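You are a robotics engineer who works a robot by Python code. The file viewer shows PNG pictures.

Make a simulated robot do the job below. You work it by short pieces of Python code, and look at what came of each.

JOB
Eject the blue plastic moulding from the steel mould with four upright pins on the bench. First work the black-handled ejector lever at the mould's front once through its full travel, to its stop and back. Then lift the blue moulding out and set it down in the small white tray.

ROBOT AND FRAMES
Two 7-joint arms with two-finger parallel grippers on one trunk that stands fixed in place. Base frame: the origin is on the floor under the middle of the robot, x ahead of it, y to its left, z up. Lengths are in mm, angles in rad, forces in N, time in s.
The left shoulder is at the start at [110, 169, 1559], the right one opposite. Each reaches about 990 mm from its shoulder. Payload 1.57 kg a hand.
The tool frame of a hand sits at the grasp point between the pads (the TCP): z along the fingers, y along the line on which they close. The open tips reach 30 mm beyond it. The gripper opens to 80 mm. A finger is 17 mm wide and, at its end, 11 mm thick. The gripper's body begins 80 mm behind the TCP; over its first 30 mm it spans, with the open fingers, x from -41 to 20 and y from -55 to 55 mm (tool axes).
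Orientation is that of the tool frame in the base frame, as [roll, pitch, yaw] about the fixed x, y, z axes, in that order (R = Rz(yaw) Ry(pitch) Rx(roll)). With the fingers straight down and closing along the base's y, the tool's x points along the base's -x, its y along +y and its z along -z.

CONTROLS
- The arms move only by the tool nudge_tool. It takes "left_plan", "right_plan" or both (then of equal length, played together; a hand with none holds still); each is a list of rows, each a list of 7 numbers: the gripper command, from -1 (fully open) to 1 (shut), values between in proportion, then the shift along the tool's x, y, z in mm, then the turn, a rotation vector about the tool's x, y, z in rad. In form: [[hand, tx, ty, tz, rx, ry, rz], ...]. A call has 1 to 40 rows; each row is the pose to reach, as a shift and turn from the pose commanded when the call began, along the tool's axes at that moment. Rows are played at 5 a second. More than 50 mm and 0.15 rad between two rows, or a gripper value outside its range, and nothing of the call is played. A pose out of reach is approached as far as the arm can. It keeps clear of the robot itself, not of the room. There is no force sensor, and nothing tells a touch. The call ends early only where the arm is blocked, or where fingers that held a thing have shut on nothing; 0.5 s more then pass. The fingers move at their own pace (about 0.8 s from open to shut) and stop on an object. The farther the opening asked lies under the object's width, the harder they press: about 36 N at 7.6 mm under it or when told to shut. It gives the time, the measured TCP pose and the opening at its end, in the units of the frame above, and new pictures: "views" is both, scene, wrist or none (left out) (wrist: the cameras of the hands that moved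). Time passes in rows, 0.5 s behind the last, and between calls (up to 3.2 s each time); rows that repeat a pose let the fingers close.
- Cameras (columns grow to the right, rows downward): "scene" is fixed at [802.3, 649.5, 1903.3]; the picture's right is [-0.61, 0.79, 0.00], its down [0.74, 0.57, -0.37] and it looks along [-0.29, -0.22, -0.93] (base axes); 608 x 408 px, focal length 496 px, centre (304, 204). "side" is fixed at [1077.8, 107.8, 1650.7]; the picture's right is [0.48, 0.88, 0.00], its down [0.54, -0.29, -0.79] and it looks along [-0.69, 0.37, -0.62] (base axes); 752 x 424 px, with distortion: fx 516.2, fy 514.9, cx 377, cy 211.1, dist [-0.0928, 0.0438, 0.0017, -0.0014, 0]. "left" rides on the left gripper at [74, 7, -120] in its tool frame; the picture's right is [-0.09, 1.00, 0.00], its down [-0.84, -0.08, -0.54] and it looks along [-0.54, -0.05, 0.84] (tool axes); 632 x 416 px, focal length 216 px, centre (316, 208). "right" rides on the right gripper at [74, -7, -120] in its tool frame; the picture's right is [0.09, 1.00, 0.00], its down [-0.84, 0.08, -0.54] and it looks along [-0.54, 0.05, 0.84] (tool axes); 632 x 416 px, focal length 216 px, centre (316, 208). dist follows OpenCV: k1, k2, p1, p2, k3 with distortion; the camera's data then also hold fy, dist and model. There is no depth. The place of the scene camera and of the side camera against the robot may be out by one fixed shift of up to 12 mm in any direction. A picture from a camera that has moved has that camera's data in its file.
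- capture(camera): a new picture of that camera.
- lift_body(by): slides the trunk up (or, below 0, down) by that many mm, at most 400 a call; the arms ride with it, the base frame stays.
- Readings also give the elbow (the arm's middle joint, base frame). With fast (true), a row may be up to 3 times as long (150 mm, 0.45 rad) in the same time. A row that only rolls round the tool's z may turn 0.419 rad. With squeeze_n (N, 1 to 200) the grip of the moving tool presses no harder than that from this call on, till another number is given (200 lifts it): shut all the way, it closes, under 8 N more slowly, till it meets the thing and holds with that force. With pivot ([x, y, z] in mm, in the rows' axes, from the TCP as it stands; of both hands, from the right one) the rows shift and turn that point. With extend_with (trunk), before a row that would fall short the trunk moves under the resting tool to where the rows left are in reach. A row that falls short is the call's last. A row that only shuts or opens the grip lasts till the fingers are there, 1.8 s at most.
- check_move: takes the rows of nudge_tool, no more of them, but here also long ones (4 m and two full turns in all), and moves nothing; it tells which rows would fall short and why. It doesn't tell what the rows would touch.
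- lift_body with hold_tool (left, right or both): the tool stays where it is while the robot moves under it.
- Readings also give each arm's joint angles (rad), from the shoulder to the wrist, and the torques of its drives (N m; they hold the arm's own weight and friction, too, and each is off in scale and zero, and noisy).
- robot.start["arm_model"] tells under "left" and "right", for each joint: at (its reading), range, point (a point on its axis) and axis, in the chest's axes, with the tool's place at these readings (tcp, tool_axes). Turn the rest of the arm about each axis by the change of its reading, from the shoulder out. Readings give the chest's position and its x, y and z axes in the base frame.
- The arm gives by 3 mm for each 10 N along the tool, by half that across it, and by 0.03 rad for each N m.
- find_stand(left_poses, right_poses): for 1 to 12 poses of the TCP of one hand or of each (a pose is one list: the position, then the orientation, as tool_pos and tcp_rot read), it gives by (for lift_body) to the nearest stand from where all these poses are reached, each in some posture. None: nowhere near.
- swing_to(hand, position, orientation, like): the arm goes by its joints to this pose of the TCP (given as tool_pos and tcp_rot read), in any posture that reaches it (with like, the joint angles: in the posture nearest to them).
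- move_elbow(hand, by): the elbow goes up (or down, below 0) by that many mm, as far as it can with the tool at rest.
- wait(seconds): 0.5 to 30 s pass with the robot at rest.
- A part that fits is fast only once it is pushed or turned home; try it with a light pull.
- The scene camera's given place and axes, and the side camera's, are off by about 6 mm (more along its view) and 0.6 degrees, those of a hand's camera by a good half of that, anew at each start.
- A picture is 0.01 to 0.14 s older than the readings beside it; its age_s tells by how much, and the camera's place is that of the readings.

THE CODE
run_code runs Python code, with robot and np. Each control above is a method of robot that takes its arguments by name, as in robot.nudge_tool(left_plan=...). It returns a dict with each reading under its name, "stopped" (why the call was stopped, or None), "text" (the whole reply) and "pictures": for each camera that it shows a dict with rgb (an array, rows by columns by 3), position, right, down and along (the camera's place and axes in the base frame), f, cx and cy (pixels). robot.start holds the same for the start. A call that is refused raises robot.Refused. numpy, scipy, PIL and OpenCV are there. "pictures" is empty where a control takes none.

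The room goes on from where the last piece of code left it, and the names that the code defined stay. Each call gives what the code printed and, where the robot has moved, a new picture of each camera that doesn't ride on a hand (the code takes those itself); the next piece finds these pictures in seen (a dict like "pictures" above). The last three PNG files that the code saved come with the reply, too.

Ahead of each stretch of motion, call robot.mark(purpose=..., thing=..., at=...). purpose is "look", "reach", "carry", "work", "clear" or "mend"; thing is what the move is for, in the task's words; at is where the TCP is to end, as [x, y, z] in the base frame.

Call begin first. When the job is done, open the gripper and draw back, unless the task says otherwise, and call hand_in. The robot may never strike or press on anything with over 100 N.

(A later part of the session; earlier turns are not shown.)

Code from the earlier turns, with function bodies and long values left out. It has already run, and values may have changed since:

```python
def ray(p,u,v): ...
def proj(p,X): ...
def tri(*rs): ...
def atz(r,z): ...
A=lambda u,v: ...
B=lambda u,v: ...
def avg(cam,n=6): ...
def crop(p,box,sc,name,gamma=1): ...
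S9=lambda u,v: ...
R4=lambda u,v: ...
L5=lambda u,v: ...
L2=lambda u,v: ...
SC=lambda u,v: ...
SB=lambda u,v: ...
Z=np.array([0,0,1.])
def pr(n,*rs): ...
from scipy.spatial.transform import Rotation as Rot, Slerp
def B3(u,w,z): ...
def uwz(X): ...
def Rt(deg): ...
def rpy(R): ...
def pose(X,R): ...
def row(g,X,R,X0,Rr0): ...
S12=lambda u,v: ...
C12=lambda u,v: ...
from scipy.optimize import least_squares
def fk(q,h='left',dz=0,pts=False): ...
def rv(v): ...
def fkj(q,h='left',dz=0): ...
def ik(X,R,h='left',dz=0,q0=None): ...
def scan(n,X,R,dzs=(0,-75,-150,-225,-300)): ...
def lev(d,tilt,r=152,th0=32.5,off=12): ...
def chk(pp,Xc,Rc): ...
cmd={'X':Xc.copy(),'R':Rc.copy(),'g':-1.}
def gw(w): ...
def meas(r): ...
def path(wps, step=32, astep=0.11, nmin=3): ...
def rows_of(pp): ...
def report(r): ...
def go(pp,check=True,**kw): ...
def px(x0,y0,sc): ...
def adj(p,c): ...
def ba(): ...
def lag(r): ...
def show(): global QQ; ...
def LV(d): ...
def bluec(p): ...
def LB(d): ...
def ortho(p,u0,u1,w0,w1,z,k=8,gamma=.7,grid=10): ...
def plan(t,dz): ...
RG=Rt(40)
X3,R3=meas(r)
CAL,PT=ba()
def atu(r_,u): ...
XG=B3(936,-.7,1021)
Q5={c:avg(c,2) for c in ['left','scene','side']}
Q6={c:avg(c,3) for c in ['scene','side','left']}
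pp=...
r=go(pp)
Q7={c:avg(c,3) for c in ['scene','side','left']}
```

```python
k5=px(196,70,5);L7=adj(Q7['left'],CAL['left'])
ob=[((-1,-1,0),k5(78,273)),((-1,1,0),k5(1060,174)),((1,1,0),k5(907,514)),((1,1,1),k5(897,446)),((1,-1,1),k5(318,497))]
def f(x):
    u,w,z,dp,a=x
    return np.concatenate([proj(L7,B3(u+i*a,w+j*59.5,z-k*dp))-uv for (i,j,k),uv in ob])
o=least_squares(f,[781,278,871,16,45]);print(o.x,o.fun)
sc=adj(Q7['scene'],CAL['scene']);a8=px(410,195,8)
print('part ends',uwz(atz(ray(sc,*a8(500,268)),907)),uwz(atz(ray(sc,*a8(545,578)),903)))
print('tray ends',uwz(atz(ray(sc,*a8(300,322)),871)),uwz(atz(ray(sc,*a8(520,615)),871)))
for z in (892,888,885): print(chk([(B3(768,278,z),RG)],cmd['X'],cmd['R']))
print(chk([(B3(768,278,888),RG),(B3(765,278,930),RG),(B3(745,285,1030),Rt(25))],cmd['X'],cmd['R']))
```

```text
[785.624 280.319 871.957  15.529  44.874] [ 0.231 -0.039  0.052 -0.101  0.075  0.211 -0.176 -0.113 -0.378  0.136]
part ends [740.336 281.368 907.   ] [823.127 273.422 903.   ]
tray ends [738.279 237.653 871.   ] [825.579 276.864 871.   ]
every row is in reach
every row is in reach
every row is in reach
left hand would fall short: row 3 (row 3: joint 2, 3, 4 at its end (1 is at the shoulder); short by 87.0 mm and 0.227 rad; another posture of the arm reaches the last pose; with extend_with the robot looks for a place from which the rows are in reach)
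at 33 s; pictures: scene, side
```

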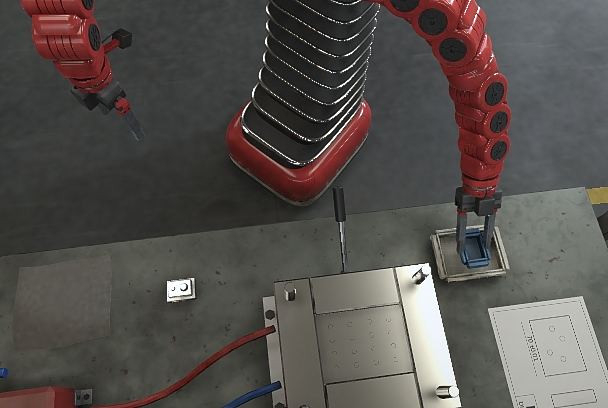

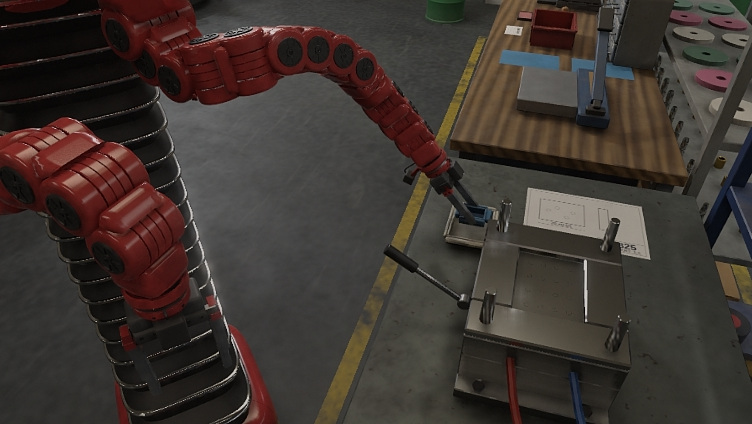

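```python
XP=B3(769.5,279,889)
robot.mark(purpose='carry',thing='blue plastic moulding to the small white tray',at=[float(a) for a in XP])
r=go(path([(XP,RG,1.)],step=12))
Q8={c:avg(c,3) for c in ['scene','side','left']}
crop(Q8['left'],(176,70,456,270),4,'l.png',.9);crop(Q8['side'],(410,160,530,270),8,'c.png',.6);crop(Q8['scene'],(410,195,530,300),8,'a.png',.8)
```

```text
t 34.2 stopped None | meas [768.979 276.974 892.8  ] err [-0.521 -2.026  3.8  ] rot err [ 0.    -0.006  0.003] width 43.8
   q [0.51, 0.522, 0.583, -0.208, 1.178, -0.194, -1.859] tau [-0.8, -11.09, 1.24, -12.25, -1.17, 1.96, -0.17] chest [2.1, 0.2, 1377.3]
at 34 s; pictures: scene, side, l.png, c.png, a.png
```

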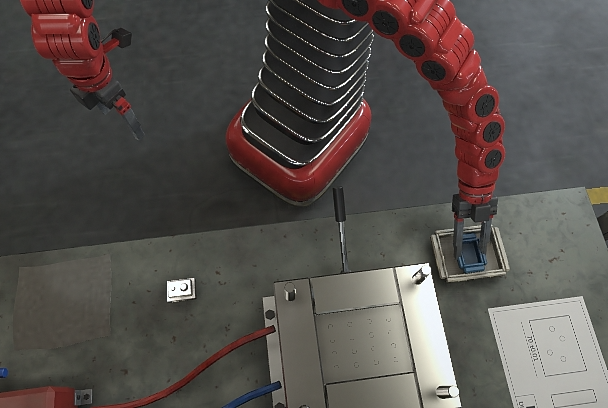

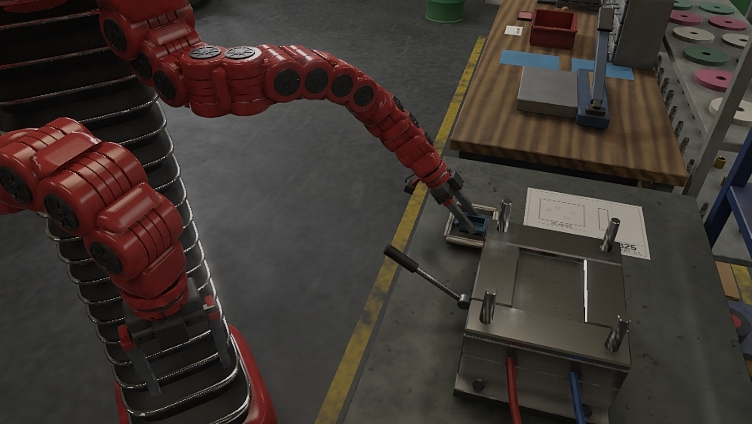

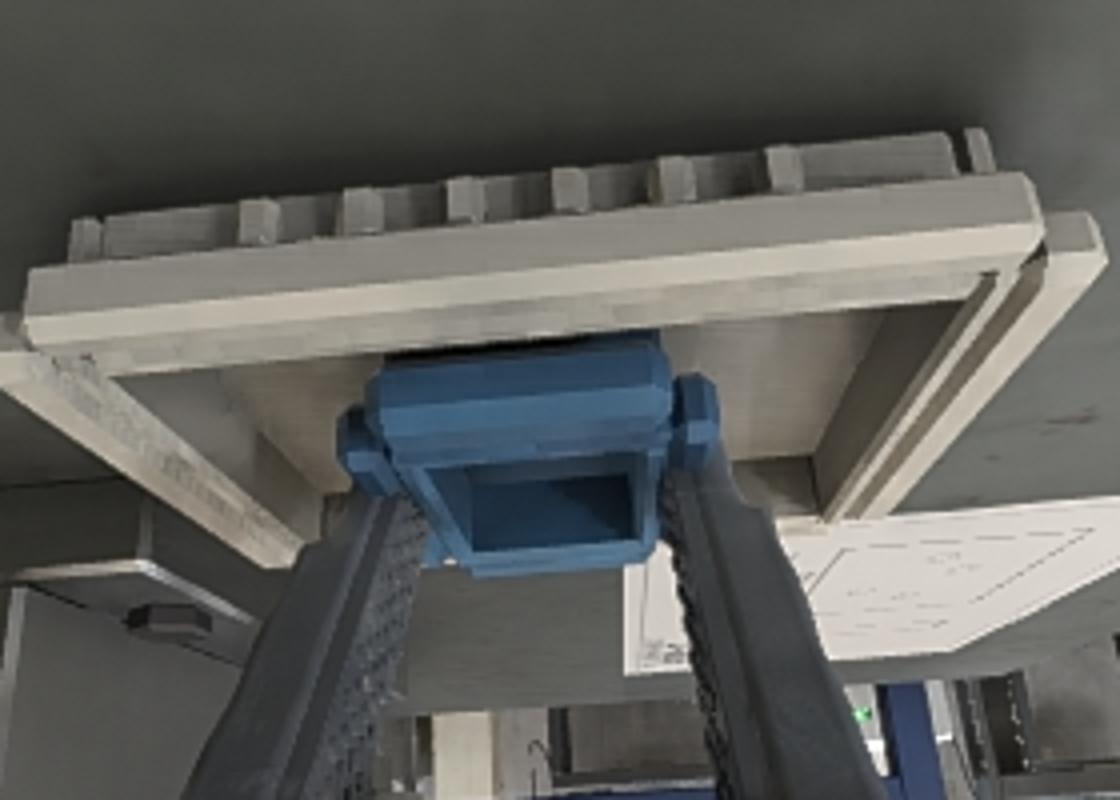

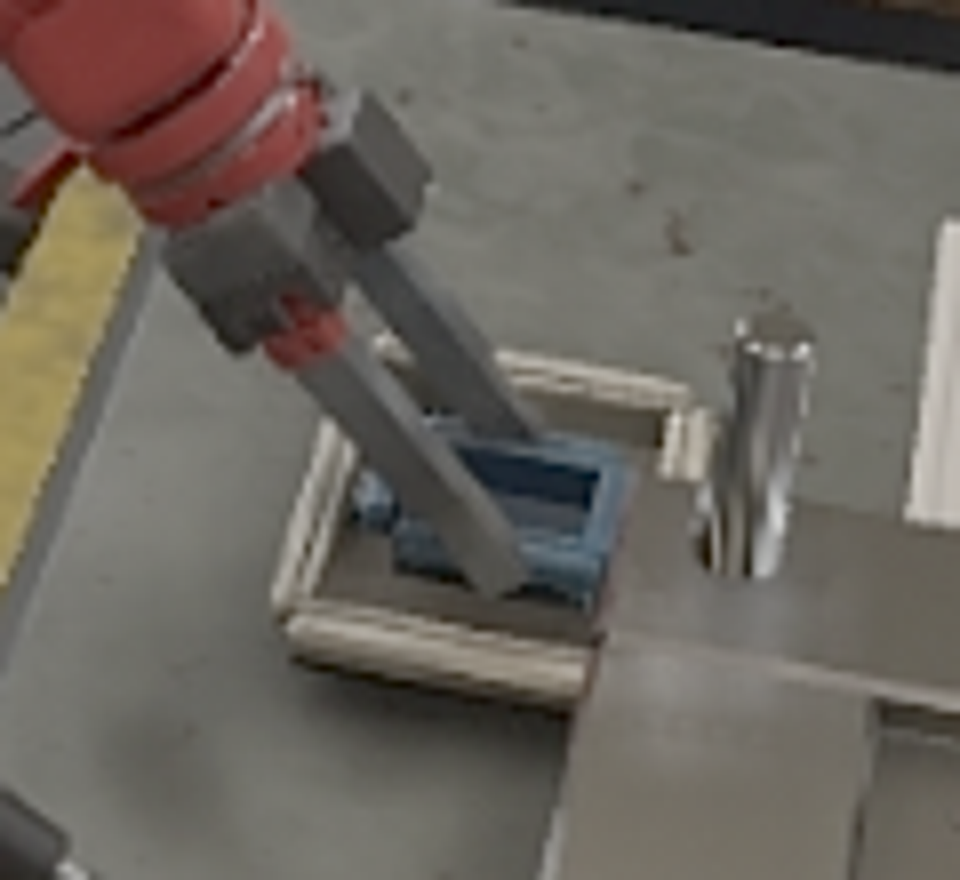

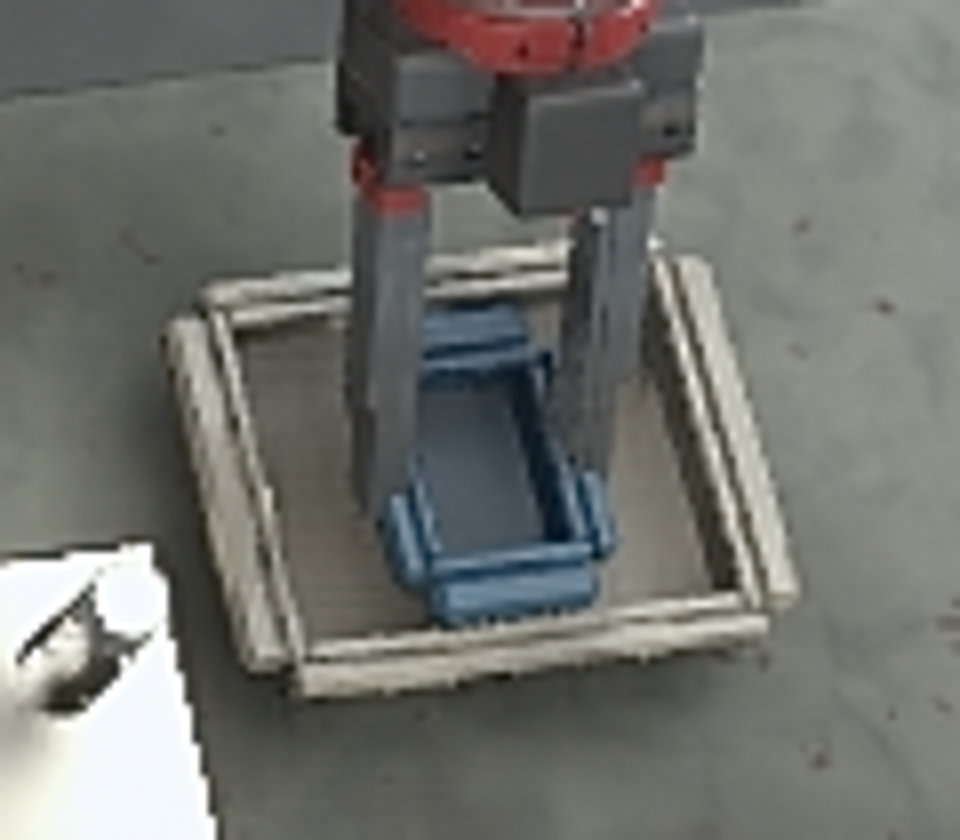

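```python
XE=B3(790,285,990)
robot.mark(purpose='clear',thing='blue plastic moulding in the small white tray',at=[float(a) for a in XE])
X=B3(769.5,279,893.5)
r=go([(X,RG,gw(72))]*2,check=False)
for XE,t in [(B3(790,285,990),40),(B3(810,285,1000),40),(B3(800,285,1000),25),(B3(790,285,1000),15)]:
    pp=path([(B3(770,279,930),RG,gw(72)),(XE,Rt(t),-1)],step=26)
    c=robot.check_move(left_plan=rows_of(pp))['text'];print(uwz(XE),t,c[:120])
    if 'every row' in c and r['left_gripper_width']>66:
        robot.mark(purpose='clear',thing='blue plastic moulding in the small white tray',at=[float(a) for a in XE])
        r=go(pp,check=False);break
Q9={c:avg(c,3) for c in ['scene','side','left']}
crop(Q9['left'],(116,0,516,270),3,'l.png',.9);crop(Q9['side'],(370,170,610,340),5,'c.png',.55);crop(Q9['scene'],(410,195,530,300),8,'a.png',.8)
```

```text
t 35.2 stopped None | meas [770.322 277.044 892.1  ] err [ 0.822 -1.956 -1.4  ] rot err [-0.001 -0.001  0.001] width 72.2
   q [0.511, 0.525, 0.585, -0.208, 1.164, -0.194, -1.857] tau [0.62, 12.04, 0.0, 3.1, 0.81, -0.13, -0.1] chest [4.1, 1.8, 1378.4]
[790. 285. 990.] 40 left hand would fall short: row 5, 6, 7 (row 5: joint 2, 3, 4 at its end (1 is at the shoulder); short by 11.0 mm and 0.
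[ 810.  285. 1000.] 40 every row is in reach
t 37.2 stopped None | meas [812.041 285.671 998.2  ] err [ 2.041  0.671 -1.8  ] rot err [-0.001 -0.002 -0.001] width 79.2
   q [0.602, 0.656, 0.586, -0.232, 0.513, -0.155, -1.456] tau [-0.93, 13.68, -4.97, 1.83, 0.77, 0.17, -0.18] chest [4.1, 1.8, 1378.6]
at 37 s; pictures: scene, side, l.png, c.png, a.png
```

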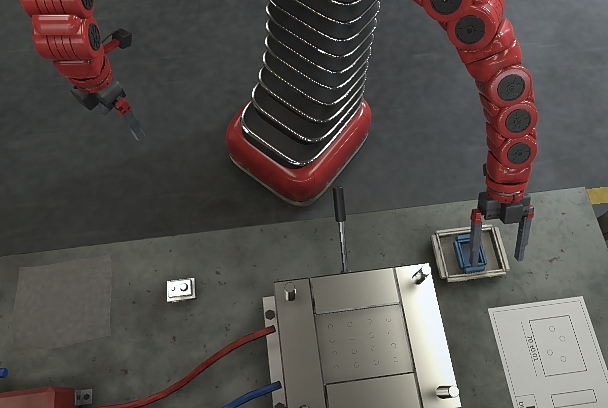

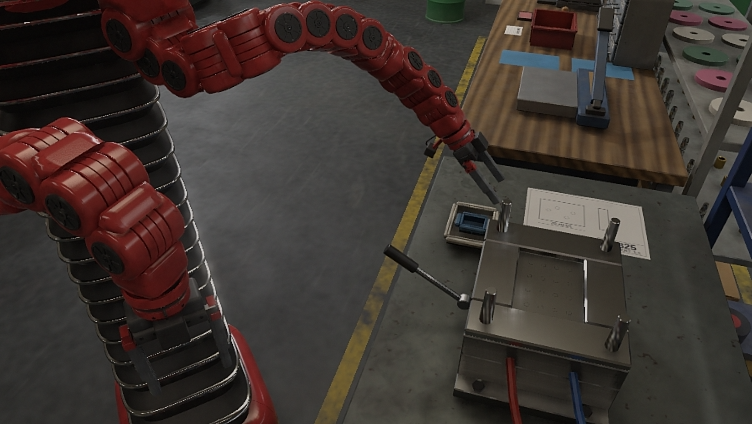

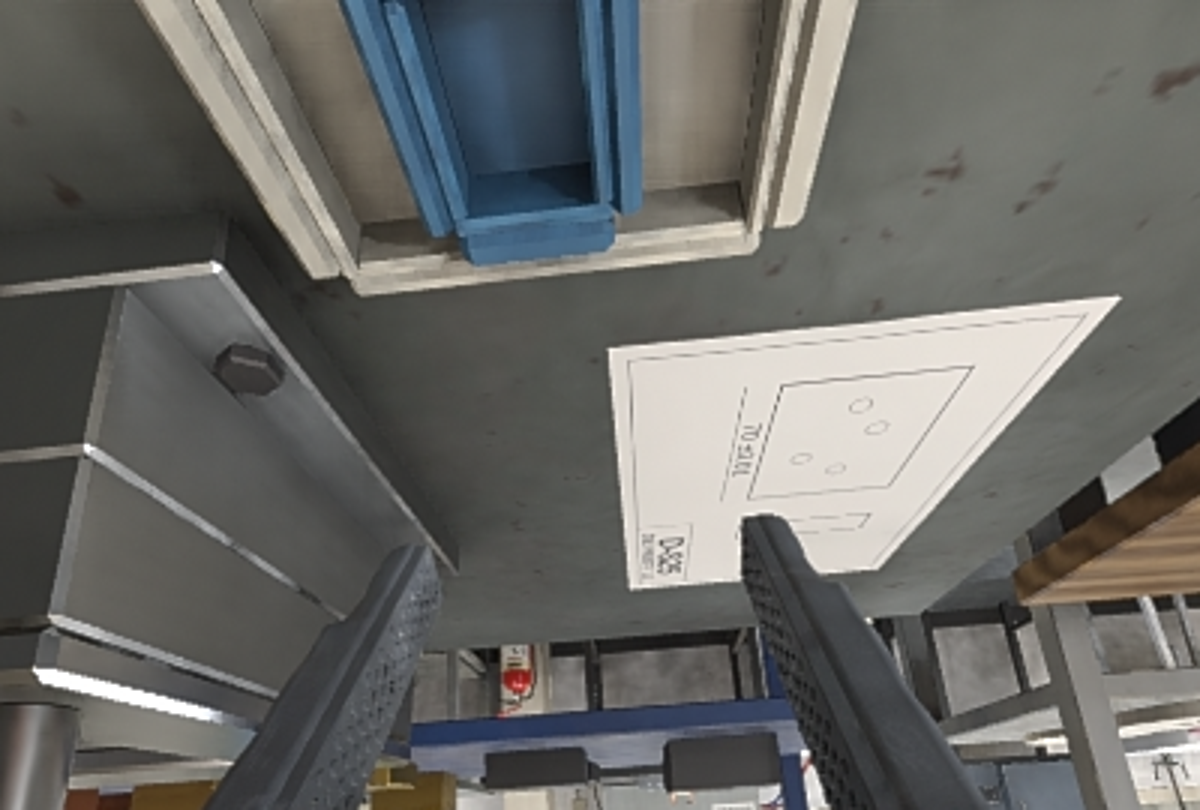

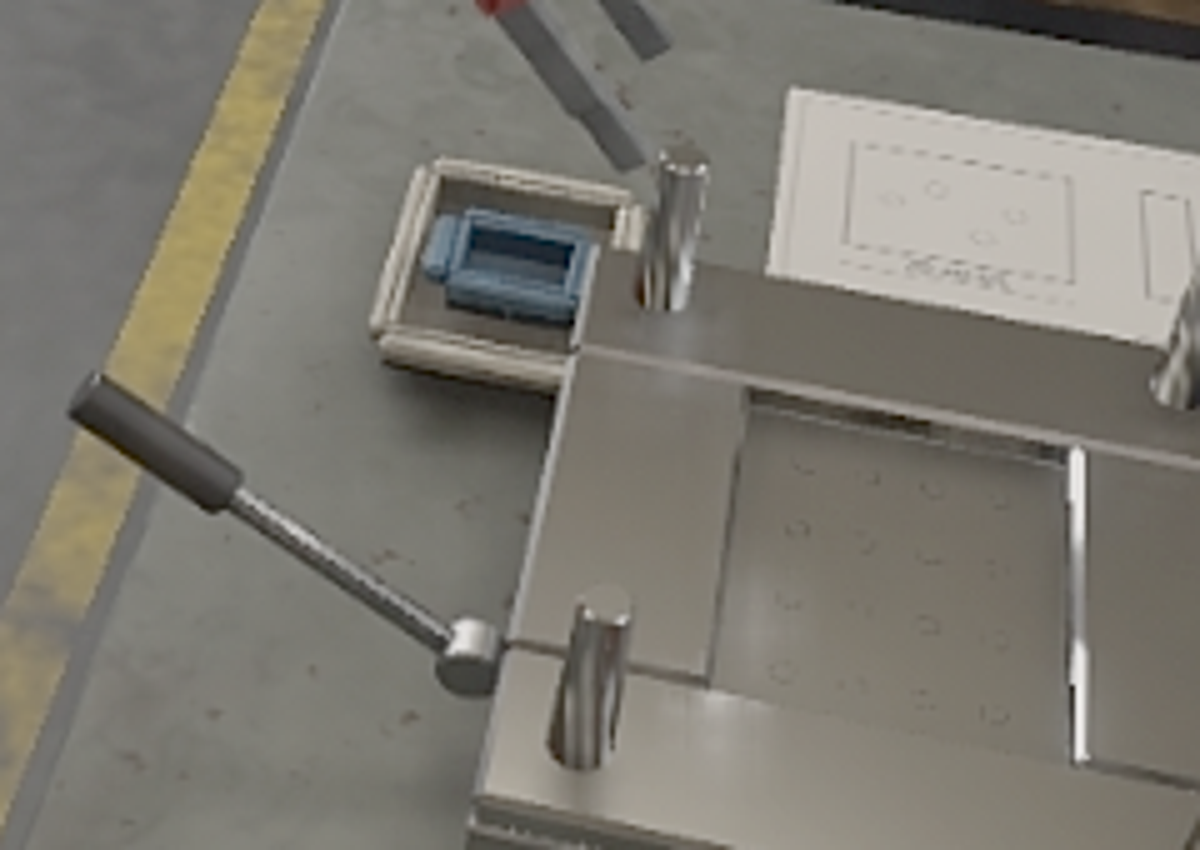

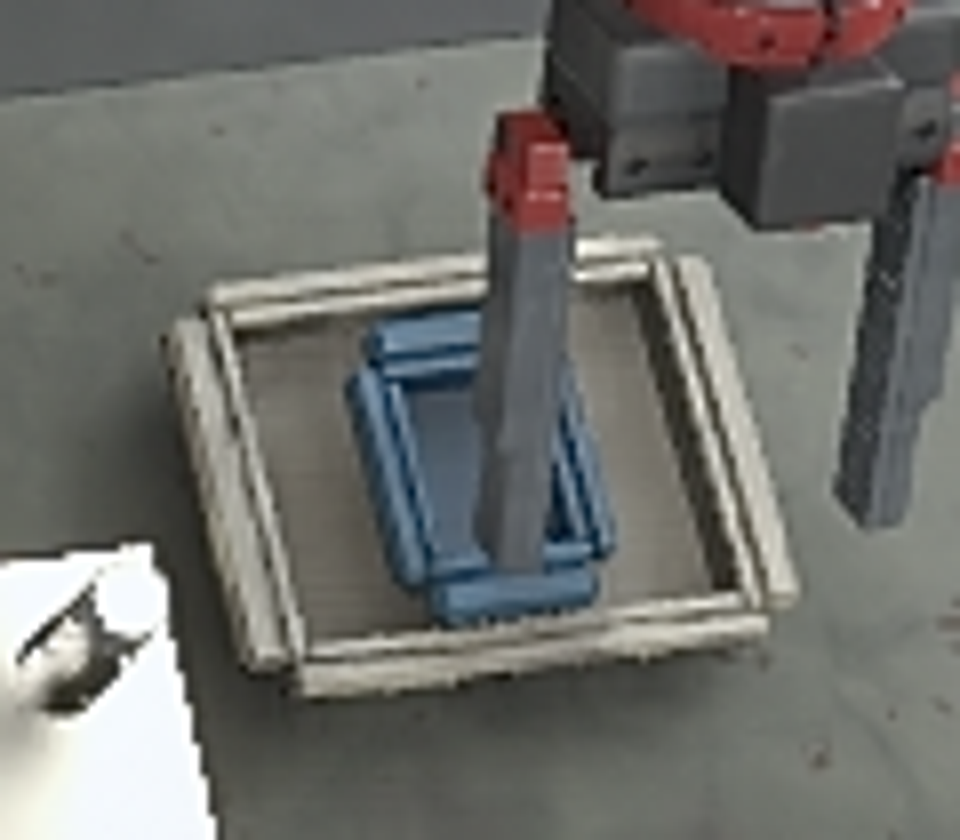

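```python
robot.mark(purpose='clear',thing='blue plastic moulding in the small white tray',at=[float(a) for a in cmd['X']+94*Z])
r=robot.lift_body(by=94);cmd['X']=cmd['X']+94*Z;report(r)
QA={c:avg(c,3) for c in ['scene','side']}
crop(QA['scene'],(250,170,530,408),4,'a.png')
```

```text
t 38.9 stopped None | meas [ 811.334  285.671 1091.4  ] err [ 1.334  0.671 -2.6  ] rot err [-0.    -0.002 -0.   ] width 79.2
   q [0.604, 0.656, 0.585, -0.232, 0.52, -0.155, -1.459] tau [0.63, 12.96, -4.17, 2.86, 0.67, -0.06, -0.08] chest [5.0, 1.7, 1471.0]
at 39 s; pictures: scene, side, a.png
```

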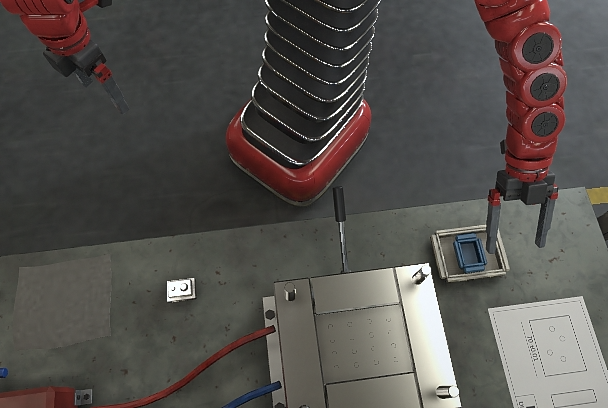

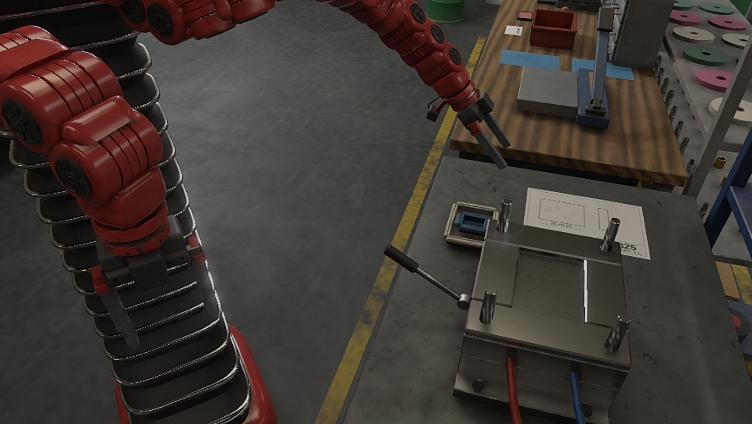

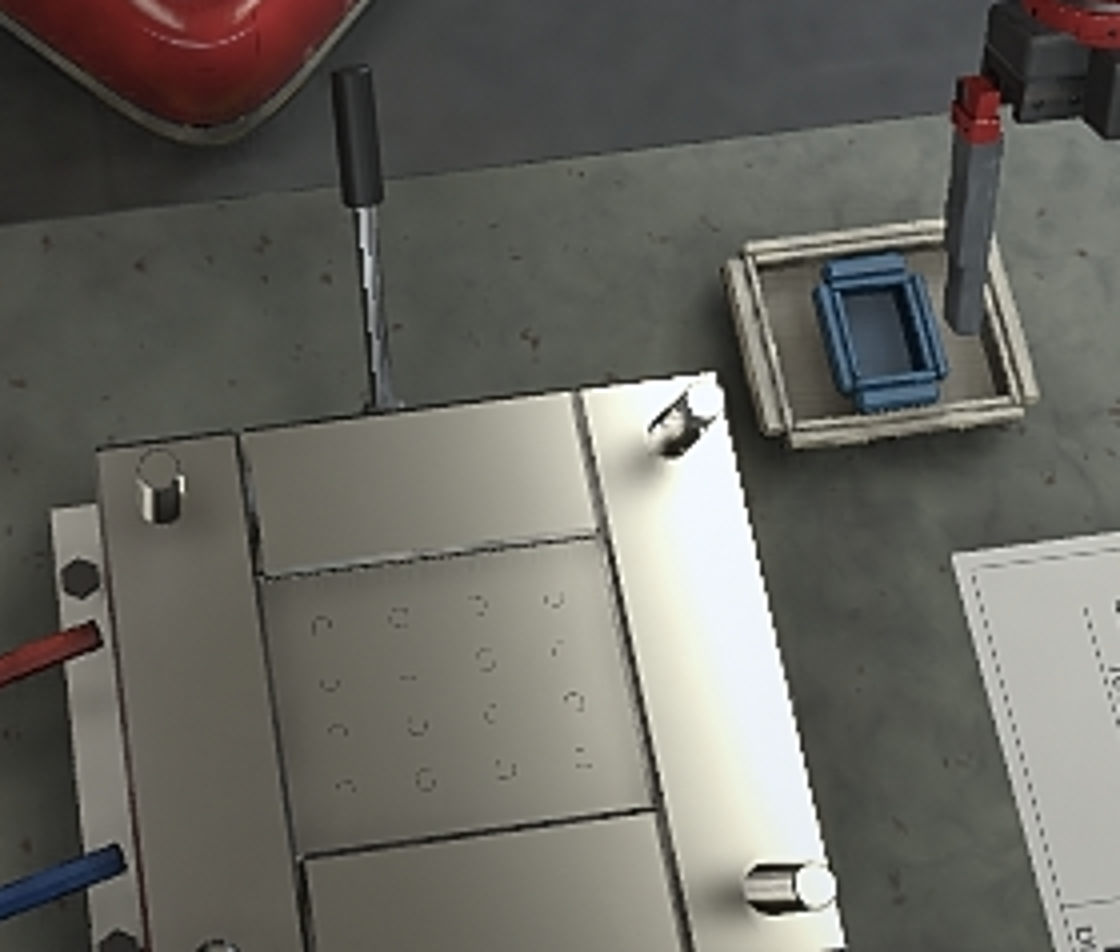

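Request:
hand_in()

```text
Handed in.
```

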